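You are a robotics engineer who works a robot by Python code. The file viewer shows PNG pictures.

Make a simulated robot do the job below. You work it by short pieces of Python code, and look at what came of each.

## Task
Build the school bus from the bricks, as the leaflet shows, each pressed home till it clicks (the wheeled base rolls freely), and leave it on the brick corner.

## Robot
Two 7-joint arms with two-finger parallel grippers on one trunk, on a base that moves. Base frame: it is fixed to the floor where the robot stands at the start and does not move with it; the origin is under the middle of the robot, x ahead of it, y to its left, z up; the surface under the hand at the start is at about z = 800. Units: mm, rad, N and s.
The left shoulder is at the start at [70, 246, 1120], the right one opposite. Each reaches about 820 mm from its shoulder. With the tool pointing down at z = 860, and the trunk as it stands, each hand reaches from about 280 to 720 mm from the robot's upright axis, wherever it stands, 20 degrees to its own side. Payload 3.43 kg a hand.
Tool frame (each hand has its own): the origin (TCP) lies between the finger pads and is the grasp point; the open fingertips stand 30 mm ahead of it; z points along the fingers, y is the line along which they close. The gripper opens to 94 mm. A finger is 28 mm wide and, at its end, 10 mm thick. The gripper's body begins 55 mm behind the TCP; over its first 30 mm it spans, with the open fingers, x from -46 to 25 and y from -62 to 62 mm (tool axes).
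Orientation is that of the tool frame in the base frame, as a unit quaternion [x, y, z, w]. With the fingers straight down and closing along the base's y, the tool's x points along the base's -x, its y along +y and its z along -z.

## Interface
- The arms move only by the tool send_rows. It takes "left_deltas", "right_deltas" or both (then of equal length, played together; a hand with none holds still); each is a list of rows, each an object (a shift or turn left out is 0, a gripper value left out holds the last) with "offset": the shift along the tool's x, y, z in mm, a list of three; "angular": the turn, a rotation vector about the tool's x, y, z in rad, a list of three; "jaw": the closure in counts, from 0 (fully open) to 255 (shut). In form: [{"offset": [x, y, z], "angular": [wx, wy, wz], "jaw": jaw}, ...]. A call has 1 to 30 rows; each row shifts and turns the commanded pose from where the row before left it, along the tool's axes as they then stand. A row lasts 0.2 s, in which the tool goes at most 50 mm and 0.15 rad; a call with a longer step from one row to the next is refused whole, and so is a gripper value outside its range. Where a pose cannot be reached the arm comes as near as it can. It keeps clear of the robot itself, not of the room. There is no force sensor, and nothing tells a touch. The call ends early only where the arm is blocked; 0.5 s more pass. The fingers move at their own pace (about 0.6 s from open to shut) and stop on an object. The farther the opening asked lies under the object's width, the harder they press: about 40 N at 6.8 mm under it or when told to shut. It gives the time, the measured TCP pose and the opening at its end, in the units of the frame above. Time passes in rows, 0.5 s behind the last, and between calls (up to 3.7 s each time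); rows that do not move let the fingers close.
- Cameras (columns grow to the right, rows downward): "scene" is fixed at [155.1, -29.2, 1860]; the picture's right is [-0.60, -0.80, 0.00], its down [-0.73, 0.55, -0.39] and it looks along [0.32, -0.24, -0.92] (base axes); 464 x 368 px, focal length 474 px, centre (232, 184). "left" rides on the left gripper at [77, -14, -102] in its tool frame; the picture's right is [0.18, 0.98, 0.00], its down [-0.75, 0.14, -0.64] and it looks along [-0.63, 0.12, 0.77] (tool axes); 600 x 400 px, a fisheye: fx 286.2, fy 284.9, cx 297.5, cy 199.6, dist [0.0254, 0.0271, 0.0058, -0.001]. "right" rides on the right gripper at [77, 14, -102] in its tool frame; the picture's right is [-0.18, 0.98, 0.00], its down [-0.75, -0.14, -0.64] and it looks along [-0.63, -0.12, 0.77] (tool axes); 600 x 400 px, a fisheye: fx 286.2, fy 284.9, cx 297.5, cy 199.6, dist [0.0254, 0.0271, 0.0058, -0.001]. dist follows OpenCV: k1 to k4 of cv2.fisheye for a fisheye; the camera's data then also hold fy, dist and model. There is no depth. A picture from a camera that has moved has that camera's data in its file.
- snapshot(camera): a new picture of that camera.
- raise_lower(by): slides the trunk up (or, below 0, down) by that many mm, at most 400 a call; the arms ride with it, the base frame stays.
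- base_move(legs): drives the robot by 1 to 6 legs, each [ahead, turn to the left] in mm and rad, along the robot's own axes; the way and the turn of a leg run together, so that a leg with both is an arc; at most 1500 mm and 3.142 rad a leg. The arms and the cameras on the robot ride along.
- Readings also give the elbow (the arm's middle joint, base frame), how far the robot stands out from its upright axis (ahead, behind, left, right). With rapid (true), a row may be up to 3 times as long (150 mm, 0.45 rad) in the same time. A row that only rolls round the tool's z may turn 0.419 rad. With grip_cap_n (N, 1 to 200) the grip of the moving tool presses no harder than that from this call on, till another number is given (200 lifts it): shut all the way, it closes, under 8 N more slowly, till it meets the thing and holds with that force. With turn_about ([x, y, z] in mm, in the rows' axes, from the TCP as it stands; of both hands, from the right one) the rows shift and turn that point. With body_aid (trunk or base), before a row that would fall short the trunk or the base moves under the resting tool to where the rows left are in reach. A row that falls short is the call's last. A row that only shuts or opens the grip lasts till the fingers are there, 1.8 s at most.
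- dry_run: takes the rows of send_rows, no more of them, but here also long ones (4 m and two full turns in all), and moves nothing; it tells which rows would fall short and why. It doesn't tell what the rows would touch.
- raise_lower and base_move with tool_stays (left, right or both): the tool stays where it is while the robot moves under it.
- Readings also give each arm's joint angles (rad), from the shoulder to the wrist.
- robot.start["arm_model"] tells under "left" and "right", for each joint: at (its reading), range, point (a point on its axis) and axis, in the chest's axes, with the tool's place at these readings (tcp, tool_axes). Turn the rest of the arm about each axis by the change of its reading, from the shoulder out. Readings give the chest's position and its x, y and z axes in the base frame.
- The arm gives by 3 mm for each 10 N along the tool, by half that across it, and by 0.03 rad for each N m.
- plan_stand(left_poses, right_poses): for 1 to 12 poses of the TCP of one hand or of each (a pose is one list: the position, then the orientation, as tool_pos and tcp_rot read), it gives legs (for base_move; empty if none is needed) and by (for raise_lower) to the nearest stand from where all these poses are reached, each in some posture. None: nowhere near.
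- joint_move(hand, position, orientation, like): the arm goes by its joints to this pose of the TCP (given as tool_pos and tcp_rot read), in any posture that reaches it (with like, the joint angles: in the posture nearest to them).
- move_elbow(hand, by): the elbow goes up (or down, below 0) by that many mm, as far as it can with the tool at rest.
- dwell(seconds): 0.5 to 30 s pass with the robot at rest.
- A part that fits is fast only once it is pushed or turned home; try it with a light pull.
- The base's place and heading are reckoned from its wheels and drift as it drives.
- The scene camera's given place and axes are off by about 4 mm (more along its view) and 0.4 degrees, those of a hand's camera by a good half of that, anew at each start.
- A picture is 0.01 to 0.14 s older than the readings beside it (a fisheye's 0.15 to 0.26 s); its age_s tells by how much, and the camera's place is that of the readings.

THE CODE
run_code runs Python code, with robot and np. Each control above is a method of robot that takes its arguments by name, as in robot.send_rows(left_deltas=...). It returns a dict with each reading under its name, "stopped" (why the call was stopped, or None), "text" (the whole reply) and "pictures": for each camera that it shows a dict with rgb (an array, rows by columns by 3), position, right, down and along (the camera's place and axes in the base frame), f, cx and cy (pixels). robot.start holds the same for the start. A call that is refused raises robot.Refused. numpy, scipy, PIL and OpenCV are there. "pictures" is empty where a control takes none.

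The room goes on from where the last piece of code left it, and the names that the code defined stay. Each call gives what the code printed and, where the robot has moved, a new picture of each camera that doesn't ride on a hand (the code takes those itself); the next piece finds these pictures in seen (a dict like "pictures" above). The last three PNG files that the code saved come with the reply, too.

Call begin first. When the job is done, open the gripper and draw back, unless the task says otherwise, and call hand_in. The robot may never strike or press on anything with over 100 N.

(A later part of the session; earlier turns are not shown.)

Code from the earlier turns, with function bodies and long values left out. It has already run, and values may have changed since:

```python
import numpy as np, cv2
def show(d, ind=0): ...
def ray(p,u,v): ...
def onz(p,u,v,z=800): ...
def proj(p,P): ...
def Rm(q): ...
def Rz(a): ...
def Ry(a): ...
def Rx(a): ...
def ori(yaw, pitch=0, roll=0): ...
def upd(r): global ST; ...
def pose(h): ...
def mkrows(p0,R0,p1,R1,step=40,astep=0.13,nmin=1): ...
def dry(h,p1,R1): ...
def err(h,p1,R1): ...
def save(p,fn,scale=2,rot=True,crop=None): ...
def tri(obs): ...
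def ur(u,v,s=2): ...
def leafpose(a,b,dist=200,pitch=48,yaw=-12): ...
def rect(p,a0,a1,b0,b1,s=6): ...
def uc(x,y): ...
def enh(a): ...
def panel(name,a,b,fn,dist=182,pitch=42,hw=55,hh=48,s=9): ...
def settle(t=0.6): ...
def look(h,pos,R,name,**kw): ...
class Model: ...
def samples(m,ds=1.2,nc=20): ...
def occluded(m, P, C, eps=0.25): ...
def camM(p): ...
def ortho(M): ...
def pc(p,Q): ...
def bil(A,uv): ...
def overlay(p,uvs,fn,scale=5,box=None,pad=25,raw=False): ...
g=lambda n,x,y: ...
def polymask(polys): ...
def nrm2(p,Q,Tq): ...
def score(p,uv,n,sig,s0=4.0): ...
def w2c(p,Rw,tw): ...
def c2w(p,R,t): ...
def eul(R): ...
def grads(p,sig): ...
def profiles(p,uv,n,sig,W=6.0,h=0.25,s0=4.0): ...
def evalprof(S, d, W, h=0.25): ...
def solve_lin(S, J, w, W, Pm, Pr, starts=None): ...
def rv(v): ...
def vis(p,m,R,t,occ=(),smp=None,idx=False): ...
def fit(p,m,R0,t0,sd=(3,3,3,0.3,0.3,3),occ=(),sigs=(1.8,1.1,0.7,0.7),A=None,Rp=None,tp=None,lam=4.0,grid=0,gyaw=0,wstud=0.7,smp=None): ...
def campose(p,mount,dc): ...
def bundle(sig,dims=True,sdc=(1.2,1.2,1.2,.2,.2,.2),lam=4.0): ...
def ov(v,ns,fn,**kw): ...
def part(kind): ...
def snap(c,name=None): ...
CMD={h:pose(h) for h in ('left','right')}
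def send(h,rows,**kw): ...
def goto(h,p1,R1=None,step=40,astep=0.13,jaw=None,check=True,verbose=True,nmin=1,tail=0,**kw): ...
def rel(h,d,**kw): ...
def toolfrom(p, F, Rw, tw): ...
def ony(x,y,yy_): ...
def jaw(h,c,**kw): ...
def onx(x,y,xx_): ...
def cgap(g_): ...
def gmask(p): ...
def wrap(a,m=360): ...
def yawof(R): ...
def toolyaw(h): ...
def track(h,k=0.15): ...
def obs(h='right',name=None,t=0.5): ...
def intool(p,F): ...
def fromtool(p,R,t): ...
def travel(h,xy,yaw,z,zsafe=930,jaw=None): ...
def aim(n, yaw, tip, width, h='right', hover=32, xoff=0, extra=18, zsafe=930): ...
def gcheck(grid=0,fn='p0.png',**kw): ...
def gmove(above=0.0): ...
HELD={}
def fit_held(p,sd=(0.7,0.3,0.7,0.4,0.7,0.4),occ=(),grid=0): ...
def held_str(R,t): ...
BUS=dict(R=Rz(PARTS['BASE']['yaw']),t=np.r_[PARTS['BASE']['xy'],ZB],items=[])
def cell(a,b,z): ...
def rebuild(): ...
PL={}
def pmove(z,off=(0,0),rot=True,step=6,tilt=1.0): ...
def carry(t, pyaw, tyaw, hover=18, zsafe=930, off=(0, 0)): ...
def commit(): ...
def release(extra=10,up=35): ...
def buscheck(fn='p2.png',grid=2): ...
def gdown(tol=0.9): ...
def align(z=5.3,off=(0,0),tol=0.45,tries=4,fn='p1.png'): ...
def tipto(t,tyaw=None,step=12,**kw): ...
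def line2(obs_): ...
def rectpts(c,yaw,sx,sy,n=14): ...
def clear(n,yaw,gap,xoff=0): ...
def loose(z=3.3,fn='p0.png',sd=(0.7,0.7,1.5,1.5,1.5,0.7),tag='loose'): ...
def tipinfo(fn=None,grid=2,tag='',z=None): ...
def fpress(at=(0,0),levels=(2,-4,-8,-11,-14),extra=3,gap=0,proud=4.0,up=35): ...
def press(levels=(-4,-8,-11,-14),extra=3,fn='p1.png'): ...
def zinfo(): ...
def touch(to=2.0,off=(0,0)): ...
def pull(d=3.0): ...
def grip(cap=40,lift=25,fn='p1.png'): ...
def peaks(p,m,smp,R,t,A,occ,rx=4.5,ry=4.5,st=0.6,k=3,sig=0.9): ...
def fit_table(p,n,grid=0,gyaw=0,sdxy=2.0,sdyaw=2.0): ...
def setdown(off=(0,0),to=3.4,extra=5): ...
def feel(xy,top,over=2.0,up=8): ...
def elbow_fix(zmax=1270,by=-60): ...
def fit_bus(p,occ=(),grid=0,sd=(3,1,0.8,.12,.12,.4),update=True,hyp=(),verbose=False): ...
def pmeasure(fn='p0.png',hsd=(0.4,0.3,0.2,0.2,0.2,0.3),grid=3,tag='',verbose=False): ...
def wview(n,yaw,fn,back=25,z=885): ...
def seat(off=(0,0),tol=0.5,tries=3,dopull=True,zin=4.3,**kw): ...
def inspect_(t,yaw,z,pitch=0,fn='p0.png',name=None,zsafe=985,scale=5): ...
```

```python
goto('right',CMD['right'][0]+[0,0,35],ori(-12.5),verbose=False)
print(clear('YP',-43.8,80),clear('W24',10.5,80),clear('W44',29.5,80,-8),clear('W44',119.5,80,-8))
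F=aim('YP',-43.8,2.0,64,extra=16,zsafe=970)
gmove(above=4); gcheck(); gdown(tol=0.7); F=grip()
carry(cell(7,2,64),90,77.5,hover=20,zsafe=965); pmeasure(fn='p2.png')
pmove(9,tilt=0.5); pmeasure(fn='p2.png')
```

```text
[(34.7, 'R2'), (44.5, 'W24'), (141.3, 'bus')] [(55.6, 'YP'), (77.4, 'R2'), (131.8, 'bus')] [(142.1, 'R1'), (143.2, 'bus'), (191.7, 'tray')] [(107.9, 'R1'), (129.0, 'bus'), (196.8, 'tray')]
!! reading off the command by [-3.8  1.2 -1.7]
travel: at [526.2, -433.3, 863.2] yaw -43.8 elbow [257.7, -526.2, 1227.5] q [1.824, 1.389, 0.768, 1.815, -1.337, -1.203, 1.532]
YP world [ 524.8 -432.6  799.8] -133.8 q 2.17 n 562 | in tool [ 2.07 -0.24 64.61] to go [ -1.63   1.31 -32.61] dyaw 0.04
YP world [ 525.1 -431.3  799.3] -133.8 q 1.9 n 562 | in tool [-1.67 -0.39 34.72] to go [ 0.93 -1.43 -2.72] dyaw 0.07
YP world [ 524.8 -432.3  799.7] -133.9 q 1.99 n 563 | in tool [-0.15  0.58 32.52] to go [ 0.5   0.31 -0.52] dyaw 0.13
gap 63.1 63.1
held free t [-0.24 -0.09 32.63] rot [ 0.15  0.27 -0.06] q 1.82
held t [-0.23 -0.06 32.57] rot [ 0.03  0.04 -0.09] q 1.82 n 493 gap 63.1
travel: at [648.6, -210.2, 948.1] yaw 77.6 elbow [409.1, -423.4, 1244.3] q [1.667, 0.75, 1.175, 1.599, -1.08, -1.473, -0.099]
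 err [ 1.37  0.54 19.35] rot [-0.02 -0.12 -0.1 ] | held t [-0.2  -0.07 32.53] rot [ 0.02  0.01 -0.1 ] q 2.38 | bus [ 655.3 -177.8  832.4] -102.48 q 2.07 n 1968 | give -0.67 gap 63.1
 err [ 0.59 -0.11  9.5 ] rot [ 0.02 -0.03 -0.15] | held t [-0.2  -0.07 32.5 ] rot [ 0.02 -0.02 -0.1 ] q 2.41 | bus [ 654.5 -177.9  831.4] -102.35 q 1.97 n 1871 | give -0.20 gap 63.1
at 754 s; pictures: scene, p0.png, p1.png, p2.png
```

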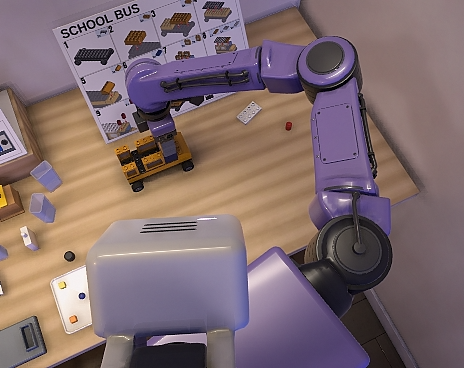

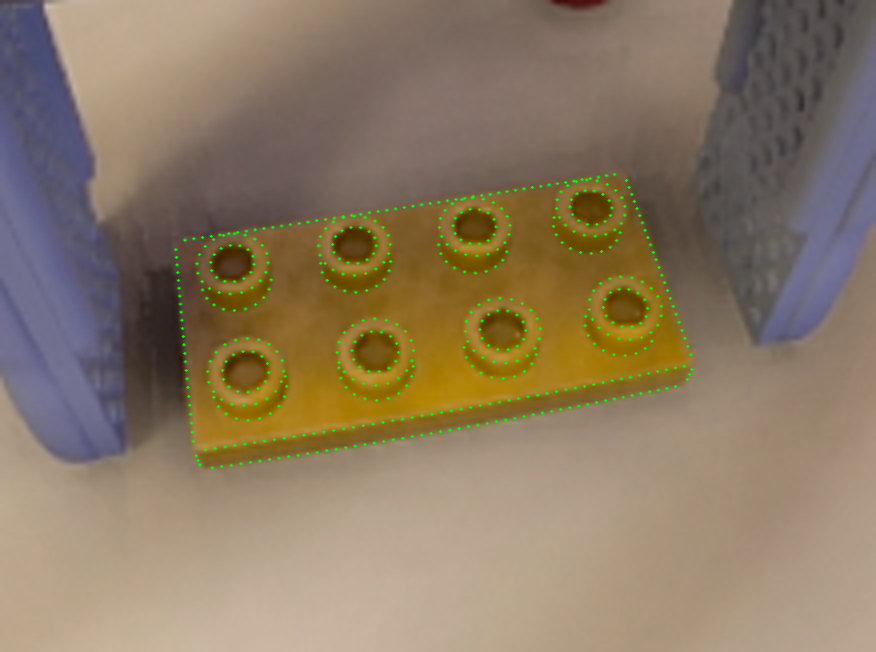

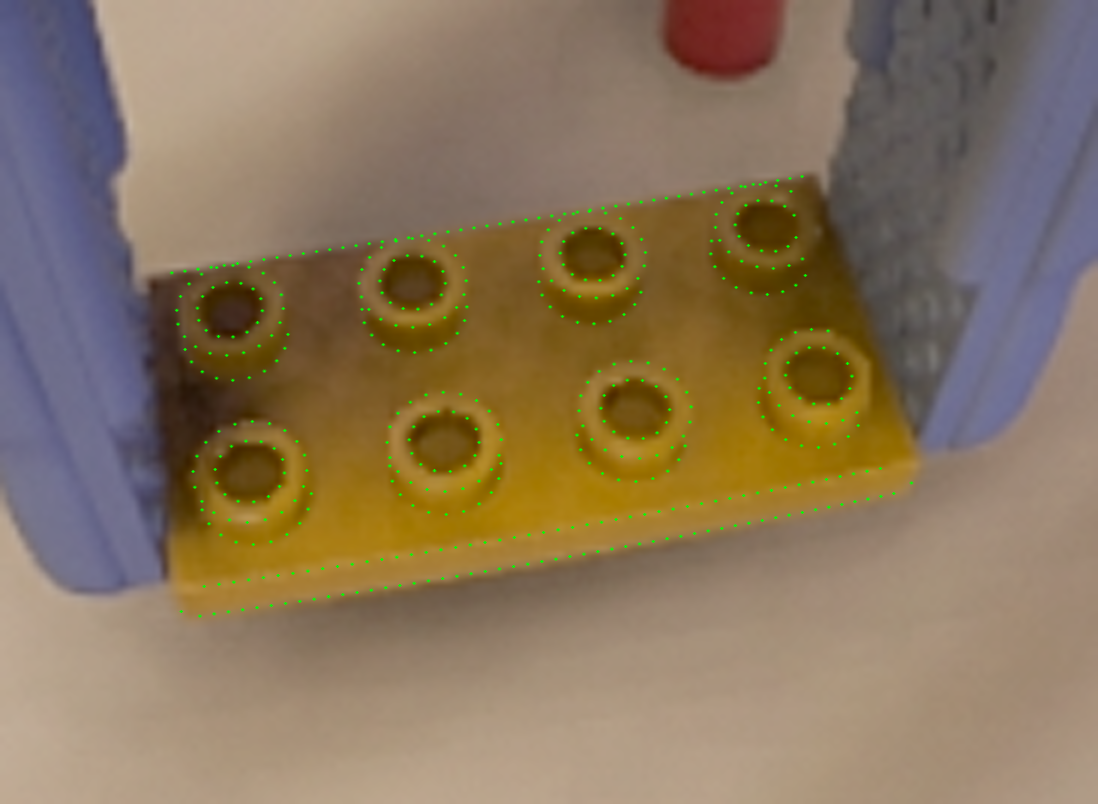

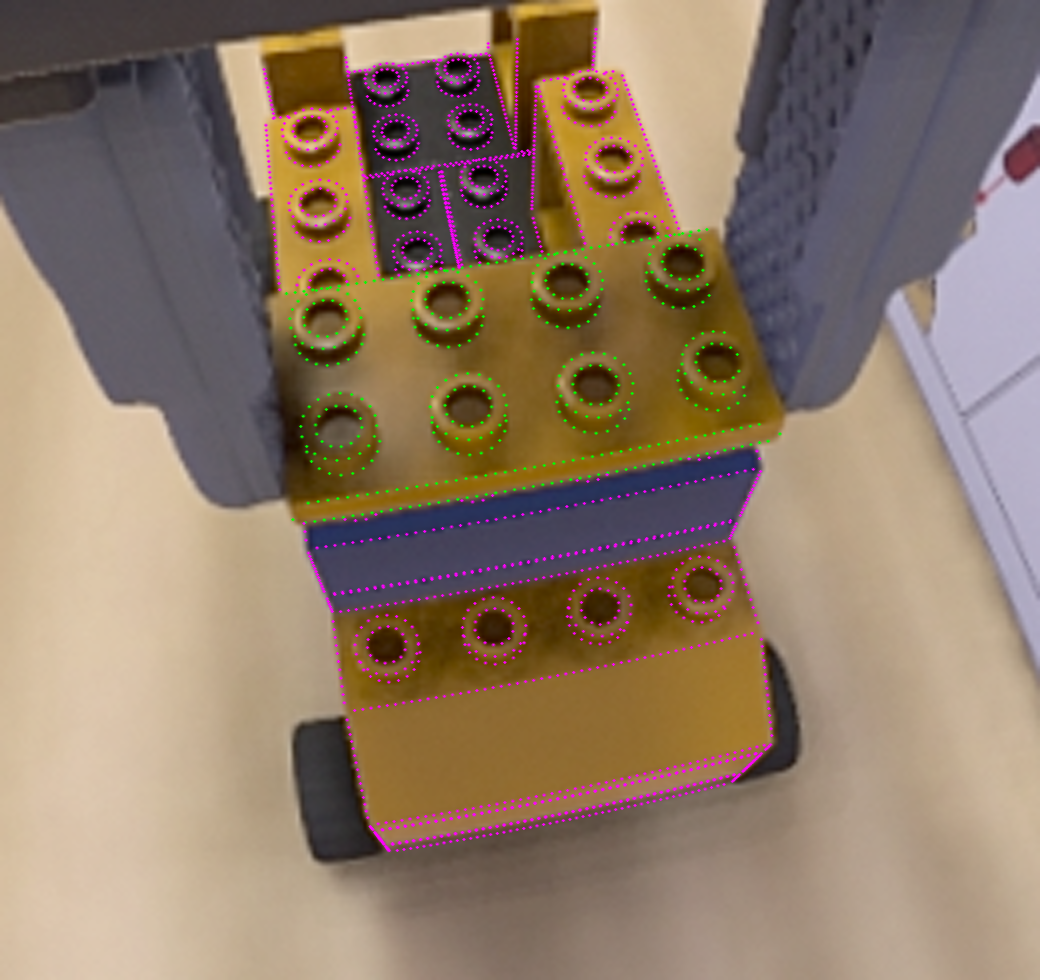

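```python
if seat():
    release(); commit(); buscheck()
```

```text
align err [-0.06  0.13  5.32] rot [-0.09 -0.08  0.41] | held t [-0.19 -0.07 32.49] rot [ 0.02 -0.03 -0.1 ] q 2.38 | bus [ 654.8 -178.4  831.3] -102.42 q 2.05 n 1955 | give -0.18 gap 63.1
touch cmd 2.0 read 5.1 err [ 0.21 -0.12  4.09] rot [ 0.15 -0.05  0.17] | held t [-0.18 -0.08 32.5 ] rot [ 0.03 -0.01 -0.12] q 2.32 | bus [ 655.4 -177.1  831.3] -102.30 q 1.89 n 1865 | give 1.92 gap 63.1
press cmd -4.0 read 4.6 err [ 0.62 -0.11  3.43] rot [0.24 0.58 0.16] | held t [-0.15 -0.06 32.37] rot [-0.01 -0.22 -0.11] q 2.42 | bus [ 655.3 -176.5  831.5] -102.35 q 1.95 n 1866 | give 7.12 gap 63.1
press cmd -8.0 read 0.4 err [ 0.09 -0.06  0.32] rot [0.35 0.46 0.14] | held t [-0.21 -0.07 32.4 ] rot [-0.02 -0.3  -0.11] q 2.41 | bus [ 655.9 -176.5  831.2] -102.32 q 2.00 n 1821 | give 8.04 gap 63.1
extra cmd -11.0 read 0.4 err [ 0.11 -0.08  0.33] rot [0.36 0.44 0.13] | held t [-0.2  -0.07 32.39] rot [-0.02 -0.29 -0.11] q 2.38 | bus [ 655.9 -176.7  831.2] -102.31 q 1.97 n 1821 | give 11.05 gap 63.1
eased cmd -0.0 read 2.2 err [0.1  0.01 0.39] rot [0.12 0.39 0.17] | held t [-0.22 -0.06 32.41] rot [-0.02 -0.28 -0.1 ] q 2.37 | bus [ 655.4 -177.9  832.4] -102.22 q 1.94 n 1857 | give 0.18 gap 63.1
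pull: hand rose 1.8 part against bus [ 0.15 -0.04  0.36] before [0.1  0.01 0.39] q 1.96 1.94
placed ['Y2', 'Y1', 'Y5', 'Y4', 'Y3', 'K3', 'K4', 'K2', 'K1', 'SL', 'B2', 'B1', 'U2', 'U1', 'T1', 'T2', 'YP']
bus [ 654.4 -179.8  831.5] -102.28 q 2.26 2995
at 766 s; pictures: scene, p1.png, p2.png
```

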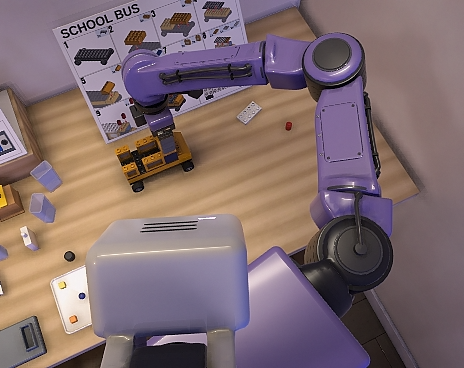

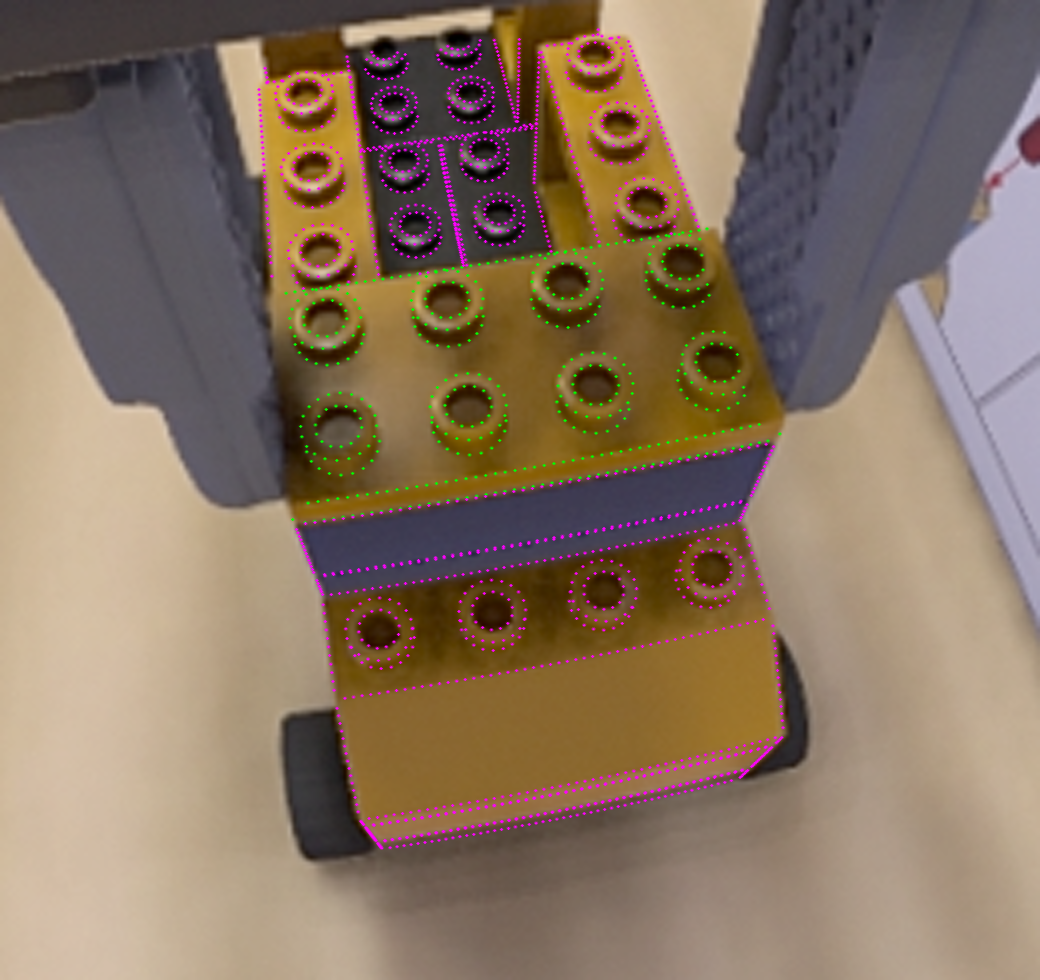

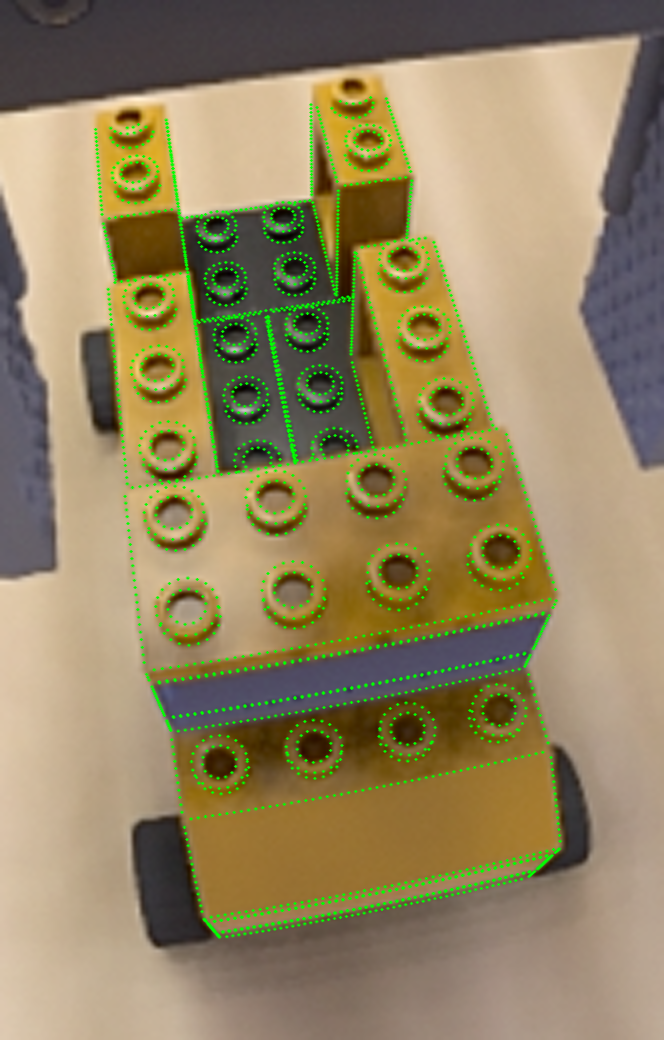

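```python
travel('right',[520,-170],100,905,zsafe=970,jaw=cgap(80))
F=aim('W44',119.5,2.0,64,xoff=-8,extra=16,zsafe=900)
gmove(above=4); gcheck(); gdown(tol=0.7); F=grip()
goto('right',[450,-160,895],verbose=False); goto('right',[530,-170,970],ori(100),verbose=False)
carry(cell(4,2,64),0,77.5,hover=20,off=(-2.3,0),zsafe=970); PL['occ']=True; pmeasure(fn='p2.png')
pmove(9,off=(-2,0),tilt=0.5); pmeasure(fn='p2.png')
```

```text
travel: at [517.9, -170.9, 904.7] yaw 100.0 elbow [388.6, -455.0, 1228.4] q [1.595, 0.874, 1.119, 2.061, -1.368, -1.4, -0.122]
travel: at [423.3, -163.4, 864.6] yaw 119.5 elbow [377.4, -459.7, 1203.7] q [1.541, 0.909, 0.977, 2.302, -1.651, -1.342, -0.204]
W44 world [ 421.4 -153.4  799.6] -150.5 q 2.57 n 971 | in tool [-9.99 -0.46 63.04] to go [ -0.51   2.   -31.04] dyaw -0.08
W44 world [ 420.6 -154.7  799.6] -150.5 q 2.46 n 958 | in tool [-8.07  0.22 36.8 ] to go [-0.21 -0.03 -4.8 ] dyaw -0.09
W44 world [ 420.2 -154.8  800.2] -150.6 q 2.52 n 954 | in tool [-8.16  0.29 31.35] to go [-0.33  0.    0.65] dyaw -0.12
gap 62.6 62.6
held free t [-8.29 -0.05 31.31] rot [-0.16 -0.04  0.13] q 2.24
held t [-8.29 -0.06 31.31] rot [-0.06 -0.01  0.14] q 2.23 n 863 gap 62.6
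Traceback (most recent call last):
  File "code89", line 6, in <module>
    carry(cell(4,2,64),0,77.5,hover=20,off=(-2.3,0),zsafe=970); PL['occ']=True; pmeasure(fn='p2.png')
    ~~~~~^^^^^^^^^^^^^^^^^^^^^^^^^^^^^^^^^^^^^^^^^^^^^^^^^^^^^
  File "code27", line 46, in carry
    ty=tyaw+wrap(by+pyaw-HELD['rel']-tyaw); assert abs(ty-tyaw)<20
                                                   ^^^^^^^^^^^^^^^
AssertionError
at 780 s; pictures: scene, p0.png, p1.png
```

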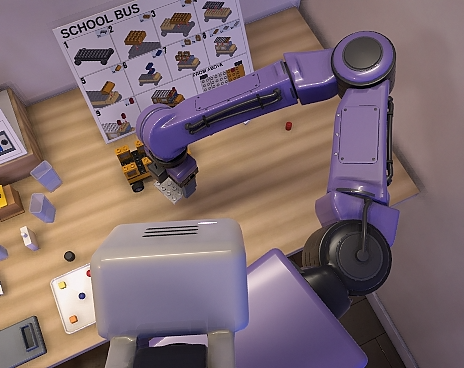

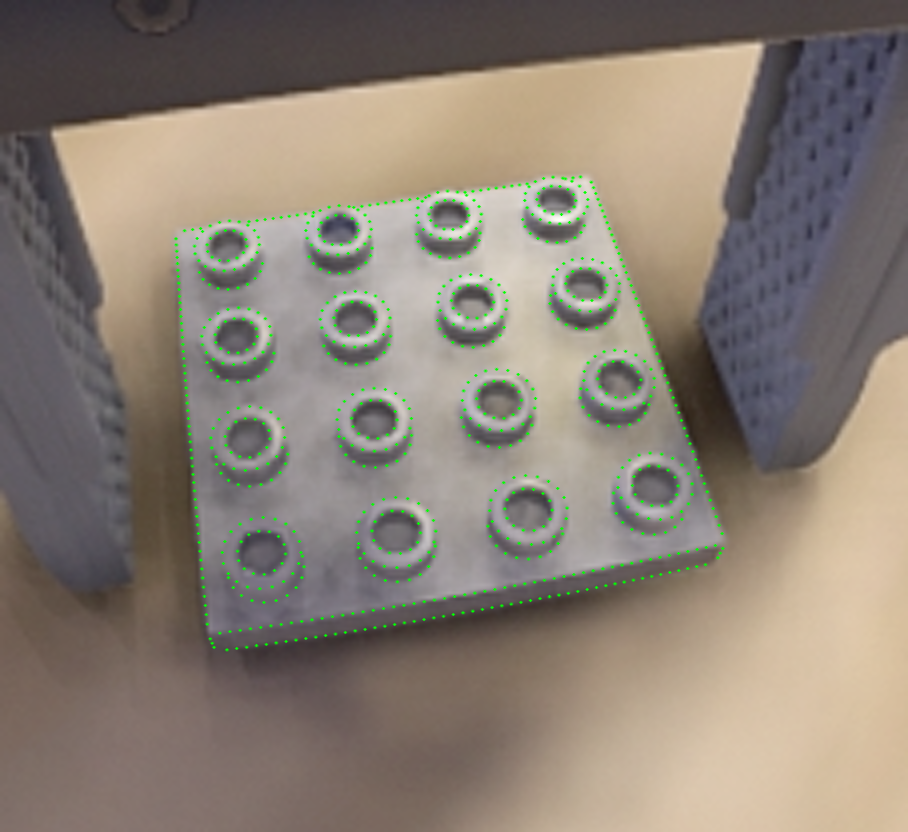

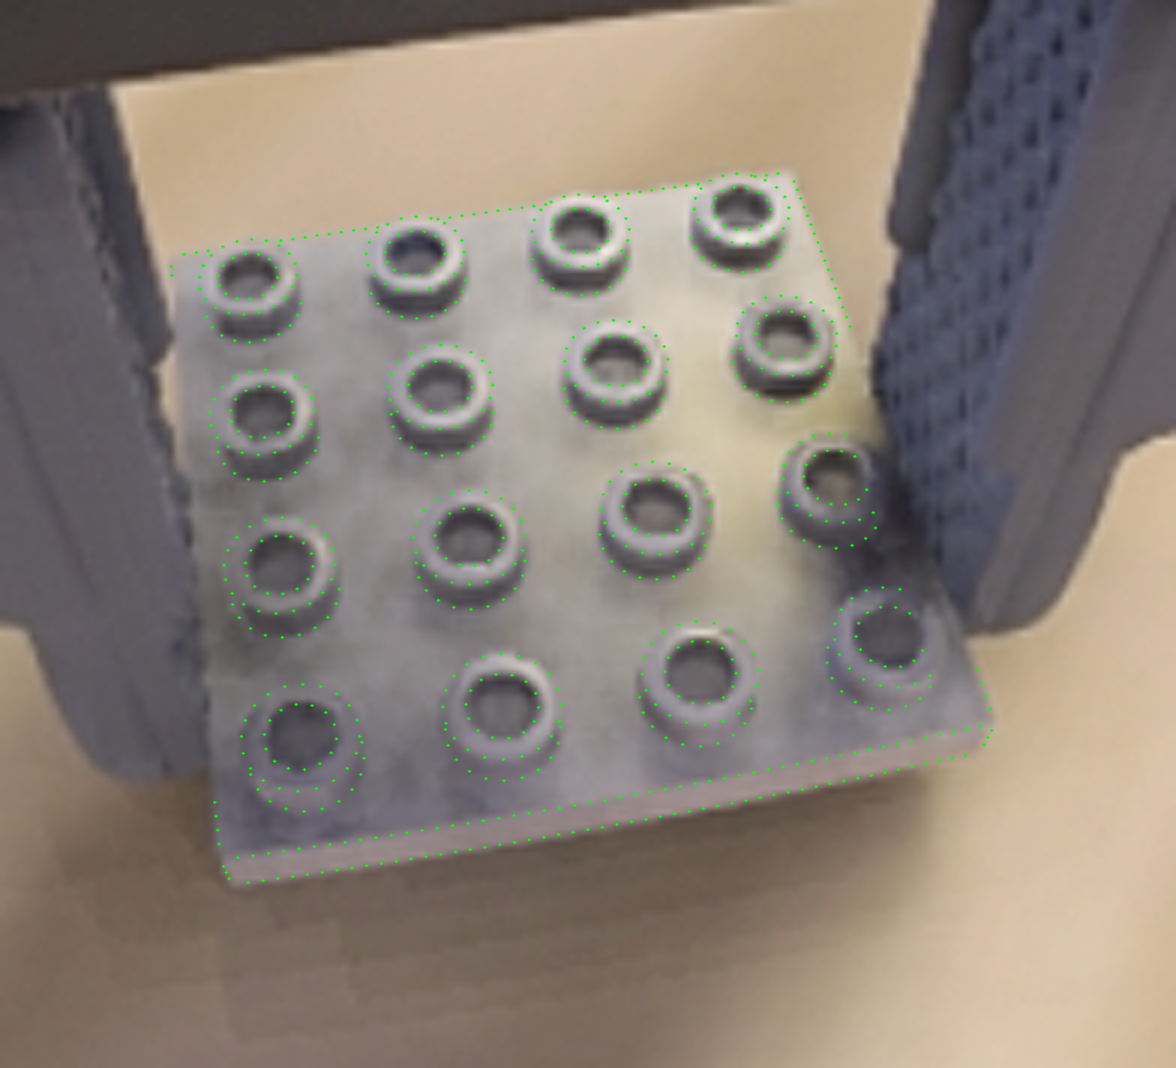

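```python
import inspect
print({k:(v if np.size(v)<10 and not isinstance(v,dict) else '...') for k,v in HELD.items()})
print(list(PL.keys()))
```

```text
{'n': 'W44', 'kind': 'plate44', 'R0': array([[-0.,  1.,  0.],
       [ 1.,  0.,  0.],
       [ 0.,  0., -1.]]), 'R': array([[-0.00249435,  0.99999687,  0.00021307],
       [ 0.99999631,  0.00249457, -0.00107425],
       [-0.00107478,  0.00021039, -0.9999994 ]]), 't': array([-8.29106125, -0.06365863, 31.31229554]), 'rel': 90}
['t', 'yaw', 'e', 'er', 'p', 'Fb', 'Fh', 'give', 'z0', 'zr']
at 780 s; pictures: none, as the robot has not moved
```

```python
carry(cell(4,2,64),90,77.5,hover=20,off=(-2.3,0),zsafe=970); PL['occ']=True; pmeasure(); pmove(9,off=(-2,0),tilt=0.5); pmeasure(fn='p1.png')
```

```text
travel: at [656.4, -169.5, 948.8] yaw 77.7 elbow [432.9, -394.8, 1247.5] q [1.681, 0.627, 1.161, 1.536, -1.047, -1.454, -0.061]
 err [-1.58  2.06 20.48] rot [ 0.04  0.26 -0.38] | held t [-8.23 -0.04 31.29] rot [-0.06 -0.06  0.11] q 2.55 | bus [ 653.5 -178.4  832.4] -102.01 q 2.00 n 1310 | give 0.17 gap 62.6
 err [-1.75 -0.43  8.98] rot [0.   0.26 0.25] | held t [-8.17 -0.04 31.24] rot [-0.08 -0.12  0.07] q 2.69 | bus [ 654.  -179.2  831.6] -102.18 q 2.19 n 1280 | give 0.08 gap 62.6
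at 784 s; pictures: scene, p0.png, p1.png
```

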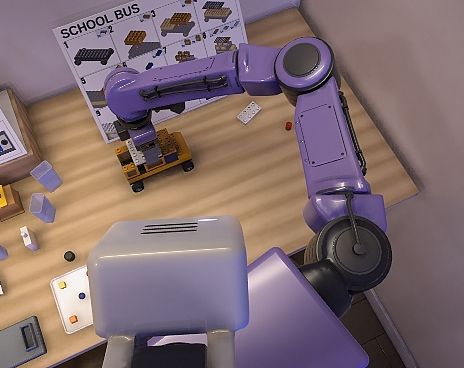

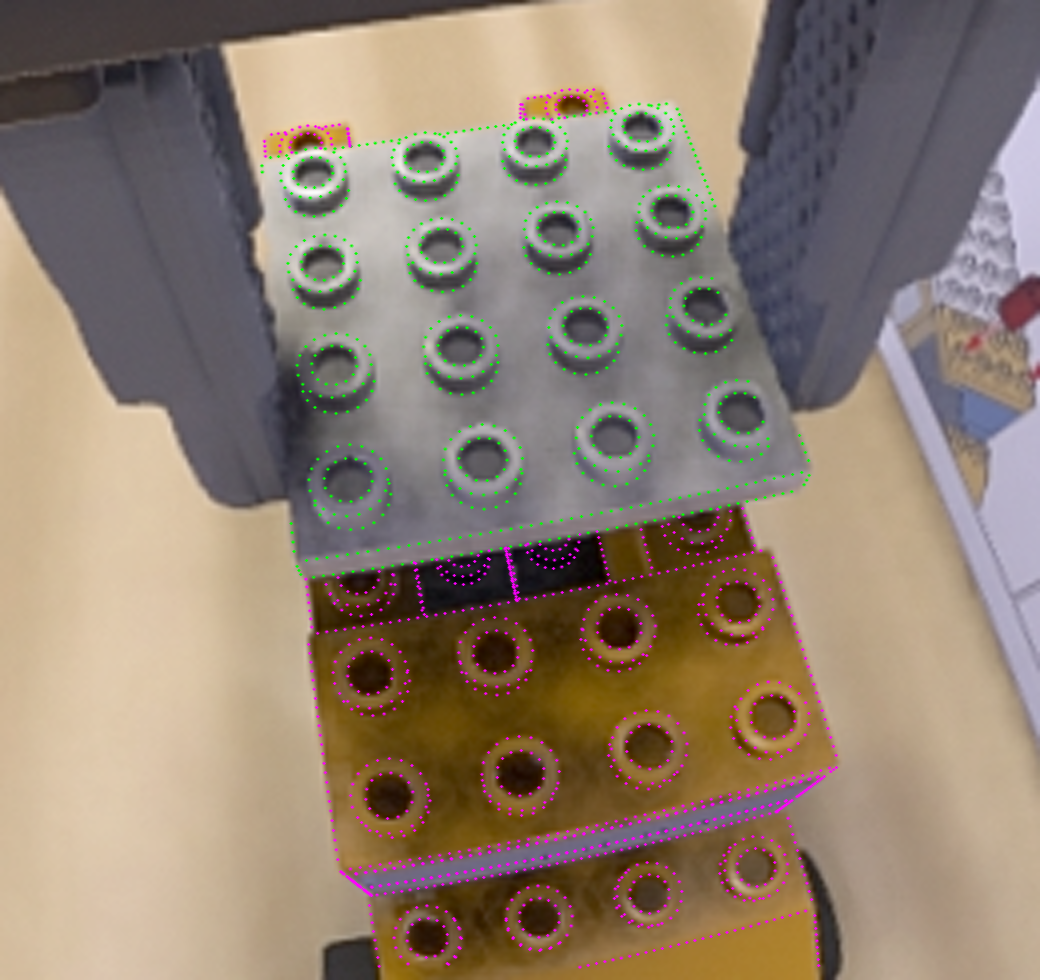

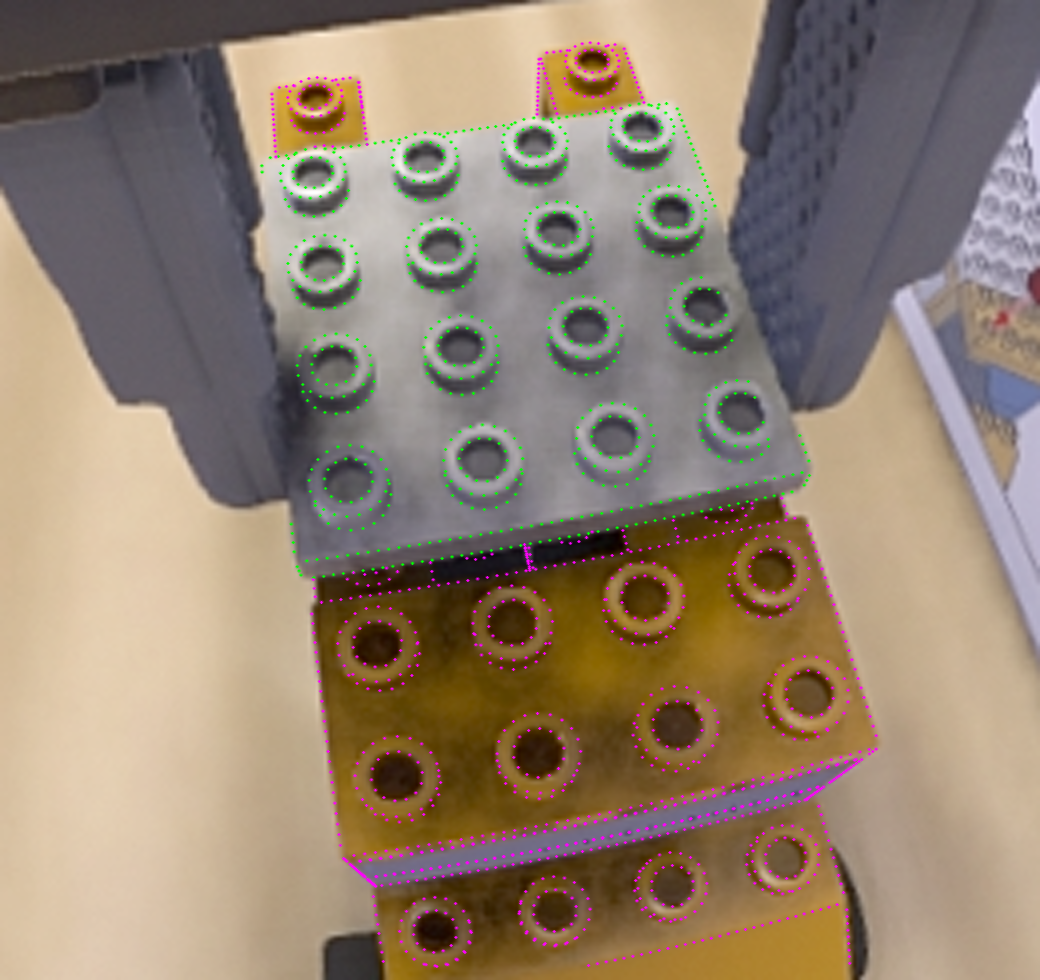

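```python
pmove(5.5,off=(-1.2,0),tilt=0); pmeasure()
ok=seat(off=(-0.15,0)); print(ok)
```

```text
err [-0.52  0.31  5.21] rot [ 0.    0.2  -0.23] | held t [-8.26 -0.04 31.32] rot [-0.06 -0.11  0.07] q 2.71 | bus [ 653.9 -178.4  832. ] -102.21 q 2.17 n 1269 | give -0.12 gap 62.6
align err [-0.06 -0.95  5.11] rot [-0.05  0.2   0.27] | held t [-8.25 -0.05 31.31] rot [-0.06 -0.11  0.08] q 2.76 | bus [ 653.6 -179.4  831.7] -102.19 q 2.17 n 1259 | give -0.32 gap 62.6
  up err [-0.05 -0.82  7.08] rot [-0.09  0.19  0.29] | held t [-8.2  -0.04 31.27] rot [-0.07 -0.11  0.07] q 2.73 | bus [ 653.3 -178.2  832.5] -102.16 q 2.21 n 1276 | give -0.39 gap 62.6
align err [0.2  0.18 4.72] rot [-0.05  0.11 -0.21] | held t [-8.25 -0.04 31.32] rot [-0.07 -0.1   0.08] q 2.77 | bus [ 654.4 -179.2  831.8] -102.26 q 2.16 n 1261 | give -0.91 gap 62.6
touch cmd 2.0 read 4.1 err [-0.02 -0.09  3.66] rot [ 0.07  0.17 -0.1 ] | held t [-8.27 -0.05 31.34] rot [-0.06 -0.09  0.07] q 2.73 | bus [ 654.8 -177.5  832. ] -102.24 q 2.18 n 1257 | give 0.75 gap 62.6
press cmd -4.0 read 2.5 err [-0.06 -0.2   2.94] rot [ 0.24  0.37 -0.09] | held t [-8.36 -0.07 31.43] rot [-0.05 -0.21  0.08] q 2.71 | bus [ 654.4 -177.   831.1] -102.26 q 2.16 n 1256 | give 6.12 gap 62.6
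press cmd -8.0 read 0.8 err [-0.01 -0.05 -0.15] rot [ 0.16  0.31 -0.1 ] | held t [-8.39 -0.06 31.45] rot [-0.02 -0.09  0.11] q 2.66 | bus [ 653.8 -175.9  831.5] -102.17 q 2.19 n 1246 | give 7.04 gap 62.6
extra cmd -11.0 read 0.7 err [ 0.   -0.07 -0.13] rot [ 0.17  0.31 -0.09] | held t [-8.38 -0.07 31.45] rot [-0.04 -0.08  0.11] q 2.80 | bus [ 653.8 -175.8  831.5] -102.18 q 2.17 n 1245 | give 10.05 gap 62.6
eased cmd -0.3 read 0.2 err [-0.01 -0.06 -0.11] rot [ 0.11  0.3  -0.07] | held t [-8.38 -0.07 31.46] rot [-0.04 -0.09  0.1 ] q 2.79 | bus [ 654.5 -176.8  831.8] -102.34 q 2.16 n 1246 | give -0.58 gap 62.6
pull: hand rose 3.0 part against bus [ 0.02 -0.1  -0.06] before [-0.01 -0.06 -0.11] q 2.14 2.16
True
at 796 s; pictures: scene, p0.png, p1.png
```

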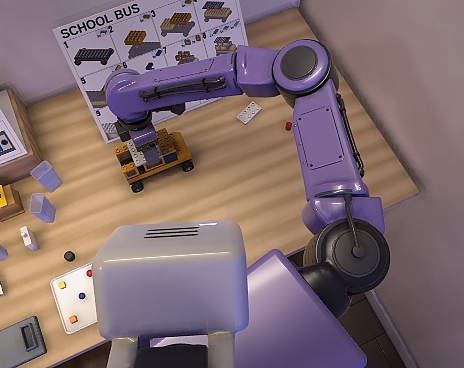

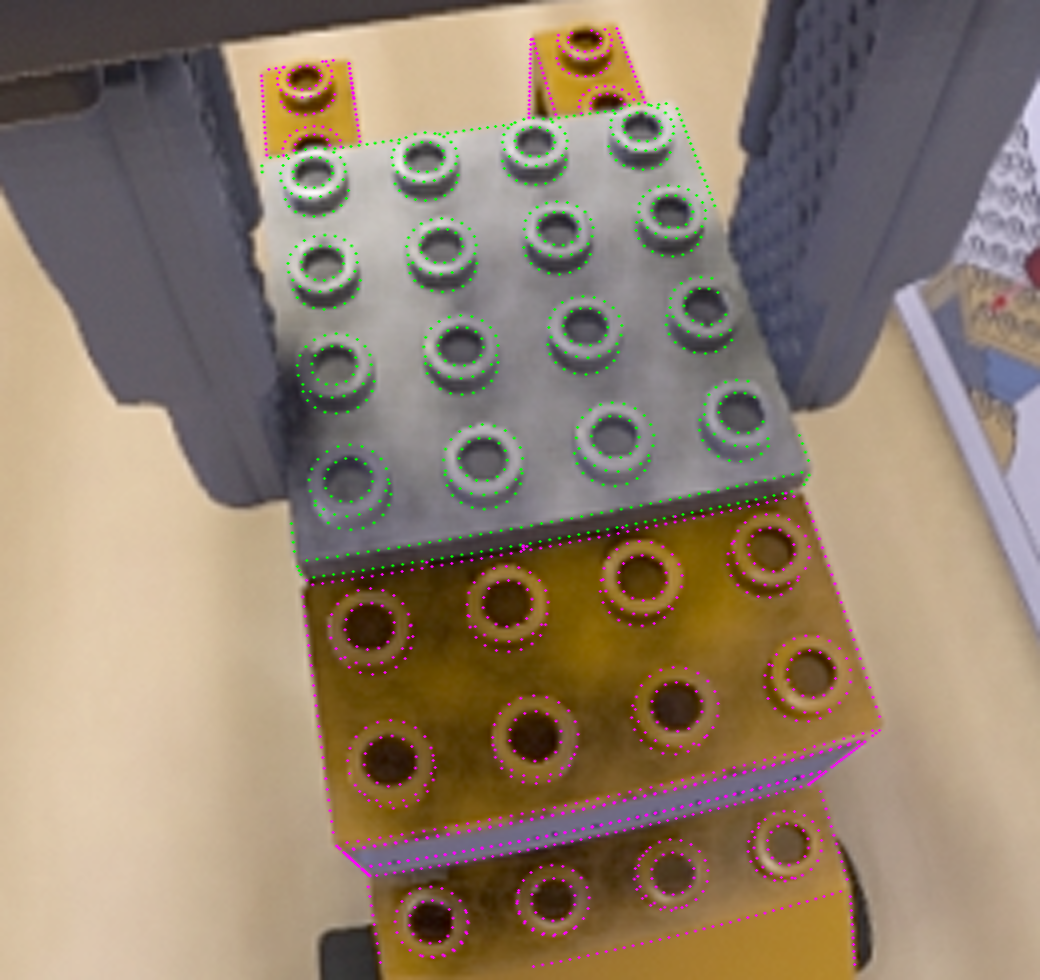

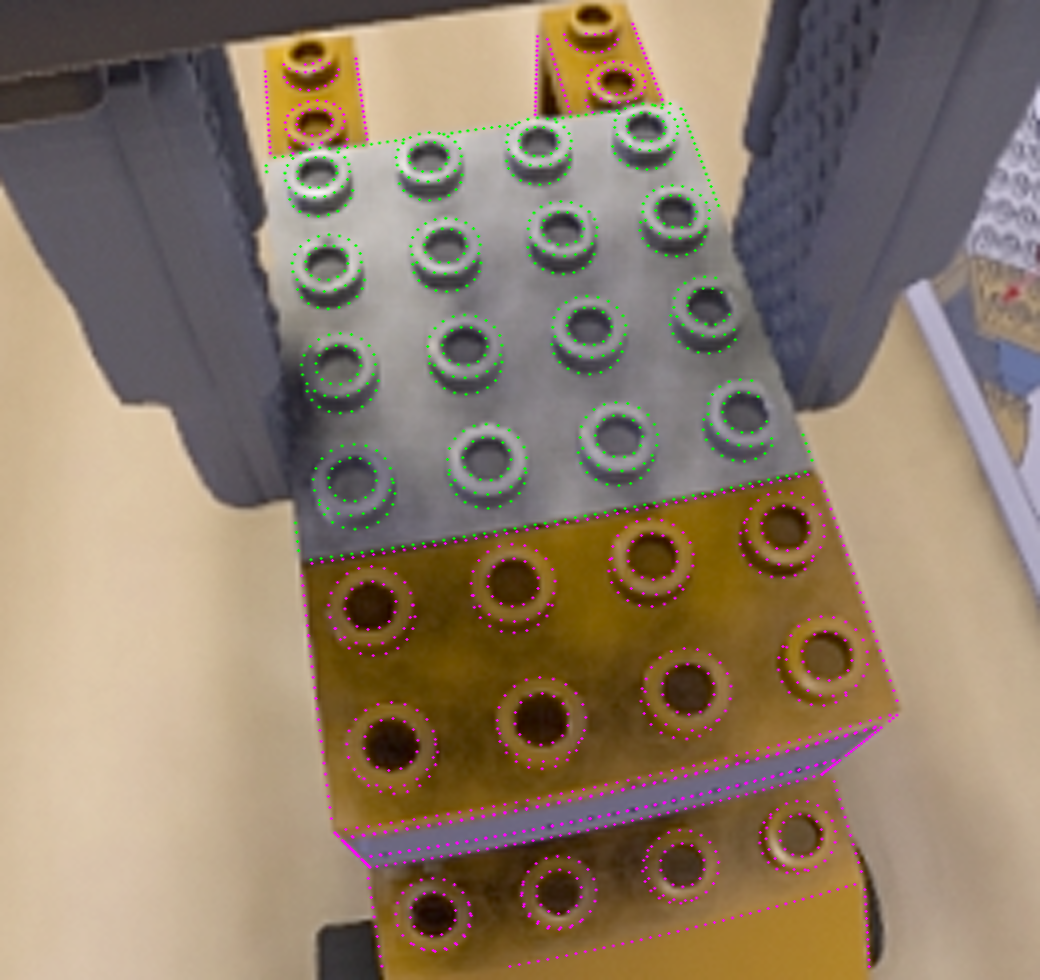

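```python
release(); commit(); buscheck()
aim('W24',10.5,2.0,64,extra=16,zsafe=970)
```

```text
placed ['Y2', 'Y1', 'Y5', 'Y4', 'Y3', 'K3', 'K4', 'K2', 'K1', 'SL', 'B2', 'B1', 'U2', 'U1', 'T1', 'T2', 'YP', 'W44']
bus [ 654.1 -177.4  832.1] -102.23 q 2.43 2319
travel: at [634.6, -448.0, 863.3] yaw 10.6 elbow [350.8, -482.7, 1222.2] q [1.658, 1.037, 0.906, 1.328, -1.031, -1.192, 0.356]
W24 world [ 635.6 -447.9  799.8] -79.5 q 1.92 n 562 | in tool [-0.98  0.03 63.06] to go [  0.89   0.25 -31.06] dyaw -0.14
at 804 s; pictures: scene, p2.png, p0.png
```

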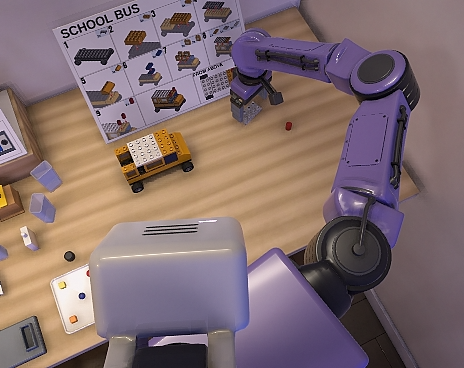

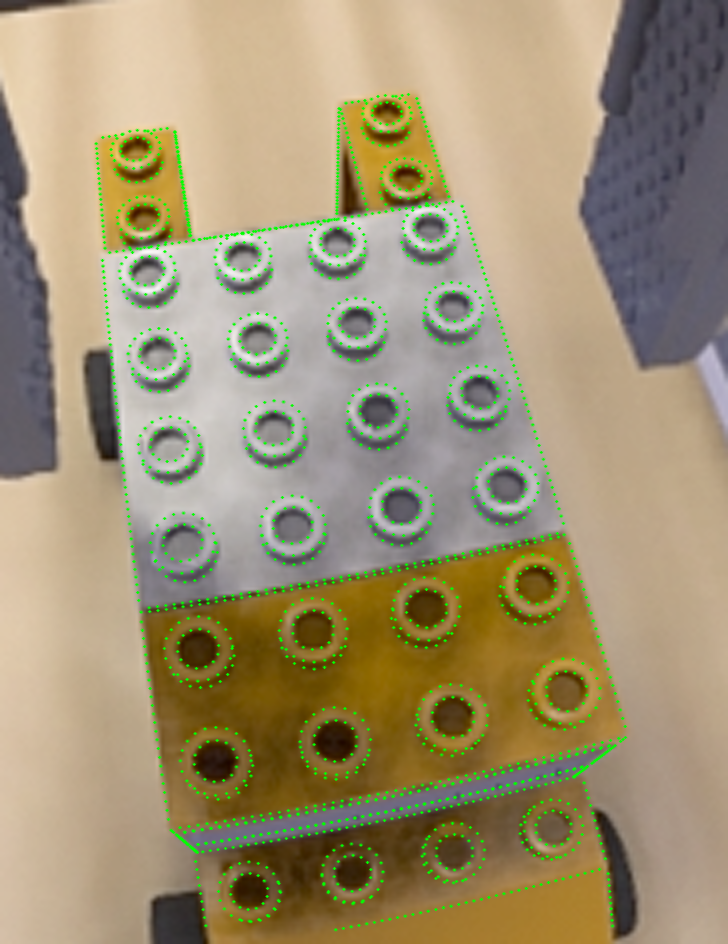

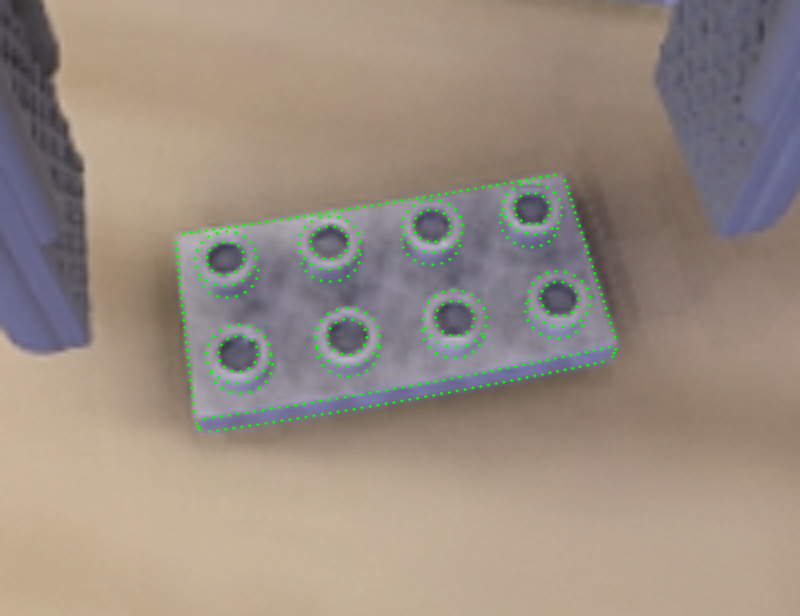

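```python
gmove(above=4); gcheck(); gdown(tol=0.7); grip()
```

```text
W24 world [ 635.9 -448.8  799.8] -79.3 q 1.94 n 562 | in tool [ 0.87  0.57 35.83] to go [-0.97  0.41 -3.83] dyaw 0.31
W24 world [ 636.5 -448.7  799.5] -79.4 q 1.92 n 562 | in tool [-0.36  0.51 32.37] to go [ 0.26  0.57 -0.37] dyaw -0.16
gap 63.1 63.1
held free t [-0.57 -0.02 32.53] rot [0.26 0.96 0.16] q 1.9
held t [-0.68  0.01 32.51] rot [0.01 0.12 0.03] q 1.89 n 494 gap 63.1
at 810 s; pictures: scene, p0.png, p1.png
```

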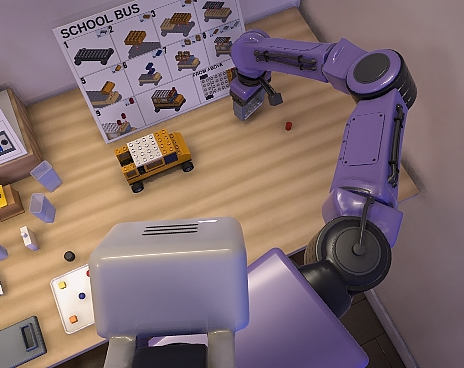

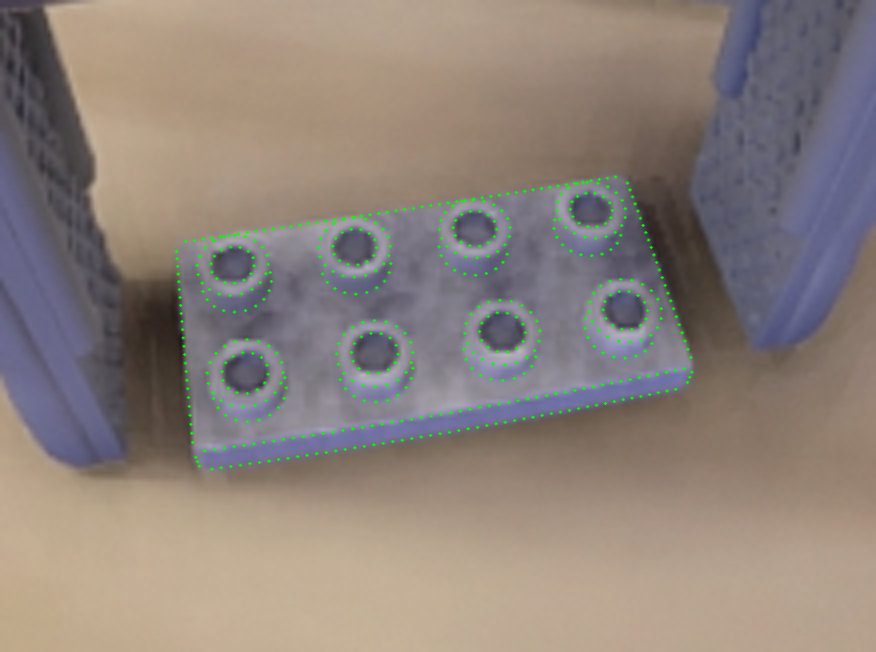

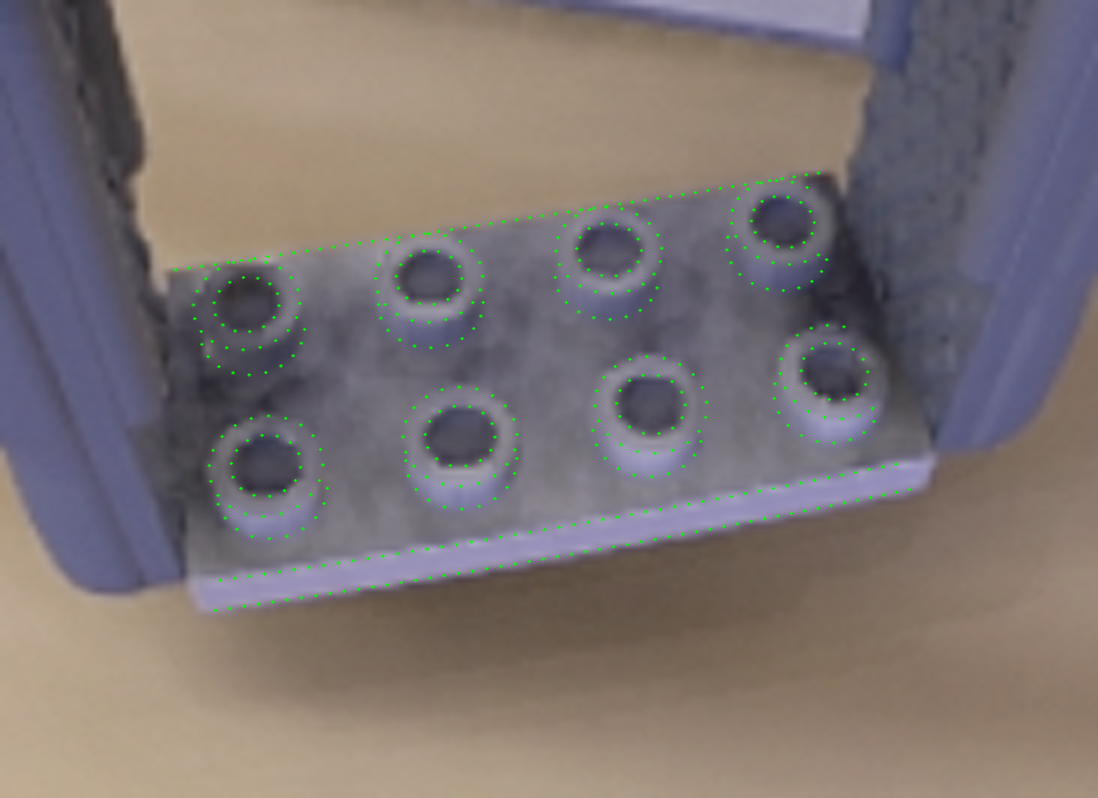

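```python
carry(cell(1,2,64),90,77.5,hover=20,off=(-2.5,0),zsafe=970); PL['occ']=True; pmeasure(); pmove(9,off=(-2,0),tilt=0.5); pmeasure(fn='p1.png')
```

```text
travel: at [668.0, -111.2, 947.1] yaw 77.8 elbow [451.9, -344.8, 1247.3] q [1.669, 0.443, 1.157, 1.41, -1.002, -1.445, -0.019]
 err [-3.58 -0.52 19.16] rot [-0.07 -0.14  0.1 ] | held t [-0.63 -0.03 32.51] rot [-0.    0.16  0.05] q 2.07 | bus [ 653.7 -177.2  831.5] -102.35 q 2.28 n 987 | give -0.67 gap 63.1
 err [-1.1   0.81  9.88] rot [-0.09 -0.14  0.03] | held t [-0.61 -0.03 32.5 ] rot [0.   0.13 0.02] q 2.16 | bus [ 653.5 -177.1  832.1] -102.24 q 2.40 n 923 | give 0.21 gap 63.1
at 816 s; pictures: scene, p0.png, p1.png
```

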